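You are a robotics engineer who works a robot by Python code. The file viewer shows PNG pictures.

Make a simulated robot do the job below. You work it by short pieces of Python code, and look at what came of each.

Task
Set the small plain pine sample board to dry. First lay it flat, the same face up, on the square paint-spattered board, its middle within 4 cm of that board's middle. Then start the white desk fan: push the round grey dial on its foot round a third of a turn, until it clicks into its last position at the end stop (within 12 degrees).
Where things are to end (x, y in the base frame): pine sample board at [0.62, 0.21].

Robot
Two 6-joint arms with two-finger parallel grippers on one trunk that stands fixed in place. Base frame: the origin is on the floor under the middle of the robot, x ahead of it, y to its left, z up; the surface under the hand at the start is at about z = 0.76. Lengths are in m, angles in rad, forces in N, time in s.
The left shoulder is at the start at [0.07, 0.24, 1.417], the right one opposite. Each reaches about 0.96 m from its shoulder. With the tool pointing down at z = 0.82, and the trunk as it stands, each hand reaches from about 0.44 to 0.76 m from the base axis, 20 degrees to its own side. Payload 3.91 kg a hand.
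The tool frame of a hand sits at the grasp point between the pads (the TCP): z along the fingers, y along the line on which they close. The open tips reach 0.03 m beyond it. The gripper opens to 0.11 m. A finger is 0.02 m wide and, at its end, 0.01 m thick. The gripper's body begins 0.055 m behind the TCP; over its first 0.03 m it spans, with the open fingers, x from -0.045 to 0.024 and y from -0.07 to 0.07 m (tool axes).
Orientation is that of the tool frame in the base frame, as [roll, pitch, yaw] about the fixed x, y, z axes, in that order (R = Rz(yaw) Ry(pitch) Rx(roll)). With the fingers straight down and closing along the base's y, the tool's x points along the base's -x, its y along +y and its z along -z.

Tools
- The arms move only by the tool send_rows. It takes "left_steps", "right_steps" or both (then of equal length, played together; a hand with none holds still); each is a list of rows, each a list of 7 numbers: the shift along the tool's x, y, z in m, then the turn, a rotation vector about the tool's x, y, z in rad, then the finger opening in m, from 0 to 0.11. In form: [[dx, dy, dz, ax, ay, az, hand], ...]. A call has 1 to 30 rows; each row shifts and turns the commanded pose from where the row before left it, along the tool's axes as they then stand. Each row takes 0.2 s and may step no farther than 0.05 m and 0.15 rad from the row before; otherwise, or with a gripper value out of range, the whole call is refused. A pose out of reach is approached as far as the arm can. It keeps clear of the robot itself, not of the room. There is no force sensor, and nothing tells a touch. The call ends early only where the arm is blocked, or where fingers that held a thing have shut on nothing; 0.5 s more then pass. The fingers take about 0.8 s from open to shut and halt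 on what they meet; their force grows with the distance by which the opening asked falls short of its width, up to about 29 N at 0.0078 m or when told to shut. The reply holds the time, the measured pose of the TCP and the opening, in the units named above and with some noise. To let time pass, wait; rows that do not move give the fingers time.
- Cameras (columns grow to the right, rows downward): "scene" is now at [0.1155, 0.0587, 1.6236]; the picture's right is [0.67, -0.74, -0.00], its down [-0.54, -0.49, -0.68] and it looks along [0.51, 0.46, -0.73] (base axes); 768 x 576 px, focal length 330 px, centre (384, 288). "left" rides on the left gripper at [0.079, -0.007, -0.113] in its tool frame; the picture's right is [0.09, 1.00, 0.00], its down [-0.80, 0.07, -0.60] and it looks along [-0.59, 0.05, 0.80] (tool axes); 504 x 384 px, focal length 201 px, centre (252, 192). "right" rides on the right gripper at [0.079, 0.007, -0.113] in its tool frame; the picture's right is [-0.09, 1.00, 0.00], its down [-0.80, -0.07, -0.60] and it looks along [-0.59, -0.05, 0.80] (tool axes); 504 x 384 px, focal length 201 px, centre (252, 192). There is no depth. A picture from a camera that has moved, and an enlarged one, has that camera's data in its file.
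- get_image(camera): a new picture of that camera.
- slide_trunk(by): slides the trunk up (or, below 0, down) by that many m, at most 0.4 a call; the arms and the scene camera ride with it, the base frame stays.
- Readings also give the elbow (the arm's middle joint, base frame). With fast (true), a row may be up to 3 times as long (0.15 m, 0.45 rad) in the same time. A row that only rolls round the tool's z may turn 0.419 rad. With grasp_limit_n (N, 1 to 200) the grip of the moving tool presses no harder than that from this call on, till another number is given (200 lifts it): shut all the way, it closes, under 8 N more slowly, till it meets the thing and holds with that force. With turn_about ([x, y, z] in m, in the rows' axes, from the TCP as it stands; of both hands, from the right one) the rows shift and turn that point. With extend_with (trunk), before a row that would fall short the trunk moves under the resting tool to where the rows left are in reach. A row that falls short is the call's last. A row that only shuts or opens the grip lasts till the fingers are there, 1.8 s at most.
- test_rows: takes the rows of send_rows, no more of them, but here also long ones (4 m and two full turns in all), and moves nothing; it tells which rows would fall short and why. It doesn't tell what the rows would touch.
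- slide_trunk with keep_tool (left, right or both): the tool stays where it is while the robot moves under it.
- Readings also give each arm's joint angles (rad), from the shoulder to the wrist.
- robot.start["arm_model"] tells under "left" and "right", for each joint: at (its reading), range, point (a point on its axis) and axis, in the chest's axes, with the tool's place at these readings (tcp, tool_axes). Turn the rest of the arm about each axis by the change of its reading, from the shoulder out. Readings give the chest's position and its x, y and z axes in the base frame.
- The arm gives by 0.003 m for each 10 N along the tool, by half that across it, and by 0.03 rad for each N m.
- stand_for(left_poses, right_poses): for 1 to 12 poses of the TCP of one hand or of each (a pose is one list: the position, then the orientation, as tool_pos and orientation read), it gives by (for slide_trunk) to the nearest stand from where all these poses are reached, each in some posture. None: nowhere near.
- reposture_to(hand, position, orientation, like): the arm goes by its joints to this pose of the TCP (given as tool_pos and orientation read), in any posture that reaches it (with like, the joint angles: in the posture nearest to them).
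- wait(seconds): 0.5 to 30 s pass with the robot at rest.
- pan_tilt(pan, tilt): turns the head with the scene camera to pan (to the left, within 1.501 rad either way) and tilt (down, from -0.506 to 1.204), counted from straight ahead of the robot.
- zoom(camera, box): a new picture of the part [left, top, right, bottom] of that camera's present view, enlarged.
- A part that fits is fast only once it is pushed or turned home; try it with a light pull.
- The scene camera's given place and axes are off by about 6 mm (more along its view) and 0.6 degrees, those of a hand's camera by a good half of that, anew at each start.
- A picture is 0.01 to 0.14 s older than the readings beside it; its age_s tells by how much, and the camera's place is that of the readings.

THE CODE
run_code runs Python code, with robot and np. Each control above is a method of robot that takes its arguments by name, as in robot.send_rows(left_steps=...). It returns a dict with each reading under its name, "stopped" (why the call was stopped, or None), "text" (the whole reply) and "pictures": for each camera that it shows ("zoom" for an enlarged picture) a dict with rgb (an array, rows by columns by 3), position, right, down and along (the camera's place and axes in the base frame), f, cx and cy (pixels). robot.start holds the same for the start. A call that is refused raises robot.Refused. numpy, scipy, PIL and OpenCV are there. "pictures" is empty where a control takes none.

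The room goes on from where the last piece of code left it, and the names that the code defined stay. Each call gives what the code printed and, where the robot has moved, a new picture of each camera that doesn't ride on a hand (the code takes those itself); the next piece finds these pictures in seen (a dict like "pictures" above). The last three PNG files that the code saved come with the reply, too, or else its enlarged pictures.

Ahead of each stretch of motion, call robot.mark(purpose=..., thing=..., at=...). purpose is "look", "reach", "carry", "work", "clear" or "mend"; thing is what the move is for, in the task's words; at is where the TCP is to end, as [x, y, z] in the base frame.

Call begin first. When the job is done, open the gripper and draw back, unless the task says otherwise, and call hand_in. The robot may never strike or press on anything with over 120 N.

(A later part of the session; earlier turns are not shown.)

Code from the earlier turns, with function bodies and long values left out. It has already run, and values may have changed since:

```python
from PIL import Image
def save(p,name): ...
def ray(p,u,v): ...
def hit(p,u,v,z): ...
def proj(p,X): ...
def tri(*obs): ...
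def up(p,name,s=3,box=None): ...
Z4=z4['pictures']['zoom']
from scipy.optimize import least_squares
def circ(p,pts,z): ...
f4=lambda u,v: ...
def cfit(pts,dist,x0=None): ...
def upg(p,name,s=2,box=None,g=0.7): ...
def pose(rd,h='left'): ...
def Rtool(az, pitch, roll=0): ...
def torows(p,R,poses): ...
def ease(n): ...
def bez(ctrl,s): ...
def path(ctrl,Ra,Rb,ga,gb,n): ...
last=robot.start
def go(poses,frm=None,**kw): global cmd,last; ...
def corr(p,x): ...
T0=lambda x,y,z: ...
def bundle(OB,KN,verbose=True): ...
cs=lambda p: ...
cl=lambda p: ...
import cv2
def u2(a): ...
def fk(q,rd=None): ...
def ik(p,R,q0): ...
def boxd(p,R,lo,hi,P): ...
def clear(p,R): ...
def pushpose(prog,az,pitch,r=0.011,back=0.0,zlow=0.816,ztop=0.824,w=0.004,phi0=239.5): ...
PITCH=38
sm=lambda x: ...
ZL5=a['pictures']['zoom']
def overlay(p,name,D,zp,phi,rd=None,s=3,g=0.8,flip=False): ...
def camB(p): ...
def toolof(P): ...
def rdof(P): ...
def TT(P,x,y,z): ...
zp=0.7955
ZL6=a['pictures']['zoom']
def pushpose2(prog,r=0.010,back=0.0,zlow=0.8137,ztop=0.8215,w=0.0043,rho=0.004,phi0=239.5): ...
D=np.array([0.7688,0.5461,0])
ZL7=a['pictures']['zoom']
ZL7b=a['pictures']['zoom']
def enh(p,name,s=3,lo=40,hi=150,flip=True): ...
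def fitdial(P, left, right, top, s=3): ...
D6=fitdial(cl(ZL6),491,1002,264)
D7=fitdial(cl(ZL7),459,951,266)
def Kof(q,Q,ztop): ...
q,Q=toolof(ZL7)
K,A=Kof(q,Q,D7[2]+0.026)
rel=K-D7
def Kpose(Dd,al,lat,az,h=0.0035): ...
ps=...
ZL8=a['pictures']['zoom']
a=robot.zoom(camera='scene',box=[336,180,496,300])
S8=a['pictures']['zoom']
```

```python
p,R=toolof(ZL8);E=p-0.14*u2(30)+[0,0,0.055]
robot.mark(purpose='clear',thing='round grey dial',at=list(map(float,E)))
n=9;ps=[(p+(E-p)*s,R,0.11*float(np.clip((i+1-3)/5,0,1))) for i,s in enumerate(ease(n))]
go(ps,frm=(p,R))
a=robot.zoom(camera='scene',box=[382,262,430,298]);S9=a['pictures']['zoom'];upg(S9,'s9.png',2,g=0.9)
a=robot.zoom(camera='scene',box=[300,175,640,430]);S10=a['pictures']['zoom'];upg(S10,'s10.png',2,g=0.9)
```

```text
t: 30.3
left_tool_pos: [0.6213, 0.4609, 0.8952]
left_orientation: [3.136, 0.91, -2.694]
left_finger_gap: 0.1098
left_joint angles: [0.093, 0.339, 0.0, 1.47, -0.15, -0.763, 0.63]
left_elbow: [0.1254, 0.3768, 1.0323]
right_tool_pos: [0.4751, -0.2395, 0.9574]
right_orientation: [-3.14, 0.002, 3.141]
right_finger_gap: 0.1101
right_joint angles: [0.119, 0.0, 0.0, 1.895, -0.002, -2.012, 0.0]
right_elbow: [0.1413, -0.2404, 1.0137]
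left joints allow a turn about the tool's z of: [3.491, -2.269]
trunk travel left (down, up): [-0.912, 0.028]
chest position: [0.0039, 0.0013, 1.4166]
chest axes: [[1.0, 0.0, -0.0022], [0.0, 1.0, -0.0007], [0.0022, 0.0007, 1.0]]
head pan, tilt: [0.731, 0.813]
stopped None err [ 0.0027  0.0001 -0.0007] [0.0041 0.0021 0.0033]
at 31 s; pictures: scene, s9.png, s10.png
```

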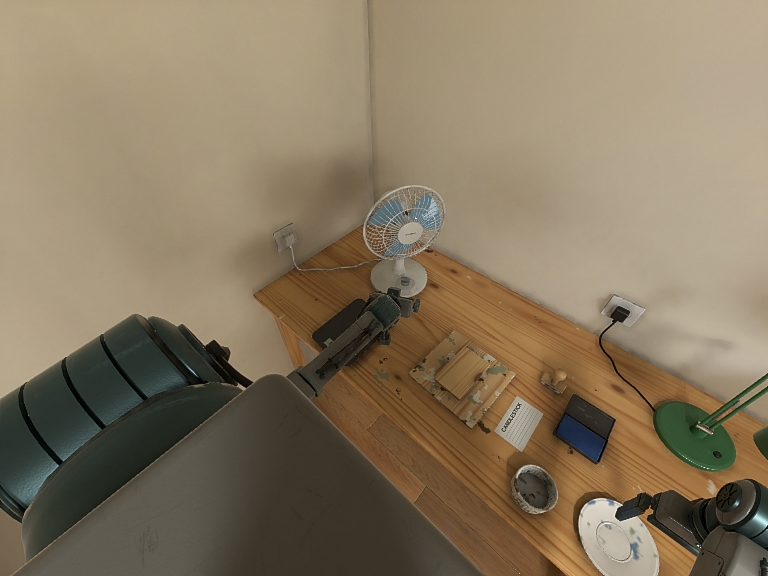

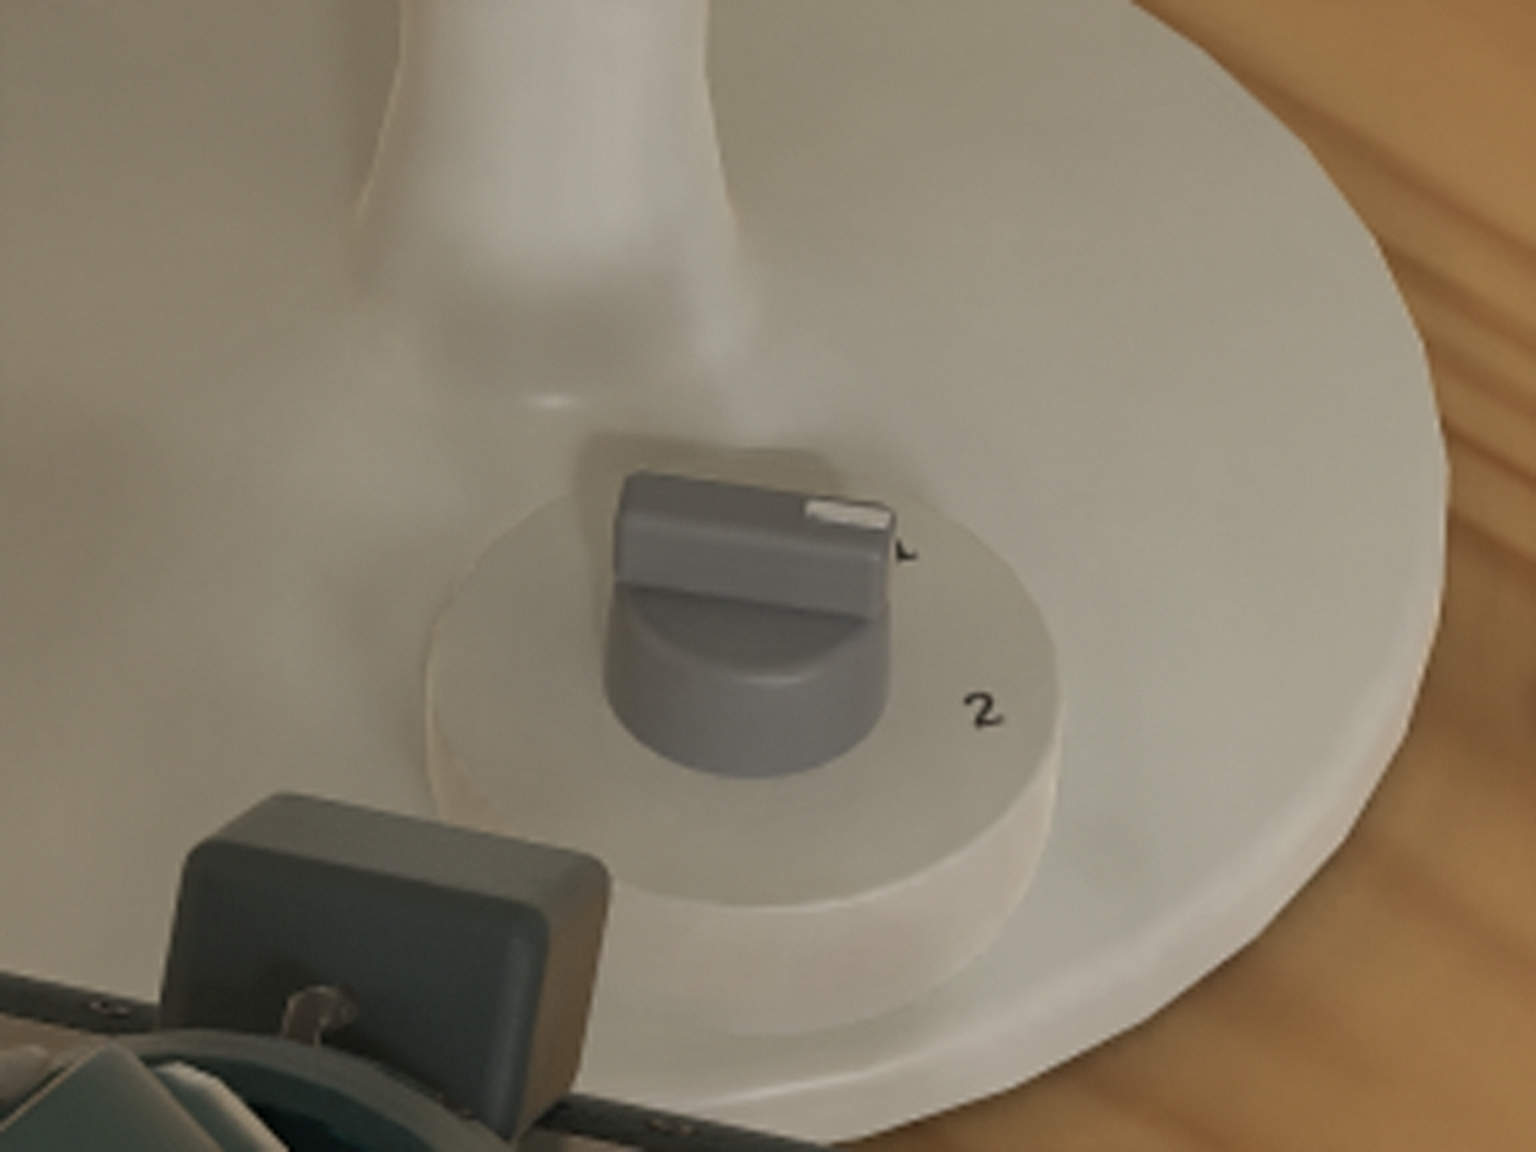

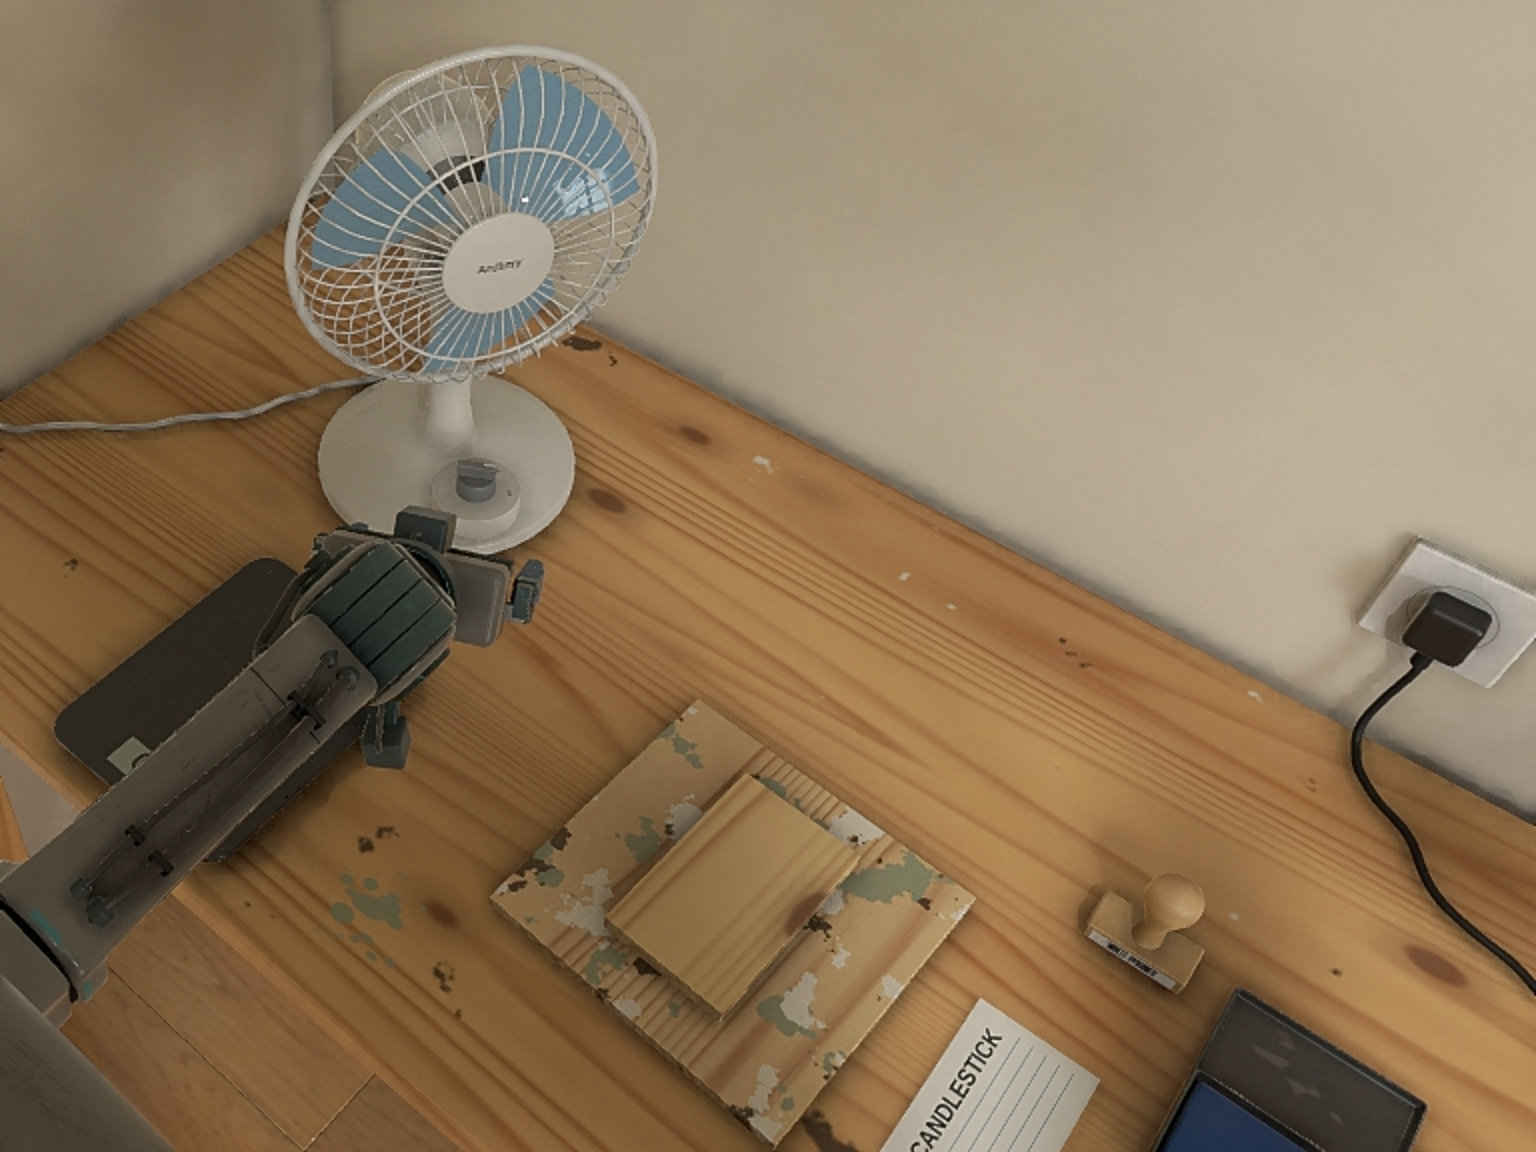

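```python
P=cs(S9)
for (a,b),z in ((((640,471),(880,502)),0.8215),(((625,585),(870,618)),0.8105)):
    A=hit(P,a[0]/2,a[1]/2,z);B=hit(P,b[0]/2,b[1]/2,z);an=np.degrees(np.arctan2(*(B-A)[1::-1]));print('pointer',an,'turned',59.6-an)
print('mark 2 now/before',hit(P,983/2,710/2,zp),hit(cs(Z4),*f4(940,740),zp))
print('pine',np.mean([hit(cs(S10),u/2,v/2,0.782) for u,v in [(750,773),(862,848),(720,1012),(608,917)]],0))
```

```text
pointer -58.81057236356941 turned 118.41057236356941
pointer -59.12840074969895 turned 118.72840074969895
mark 2 now/before [0.7818 0.523  0.7955] [0.7818 0.523  0.7955]
pine [0.6189 0.208  0.782 ]
at 31 s; pictures: none, as the robot has not moved
```

Request:
hand_in()

```text
Handed in.
```

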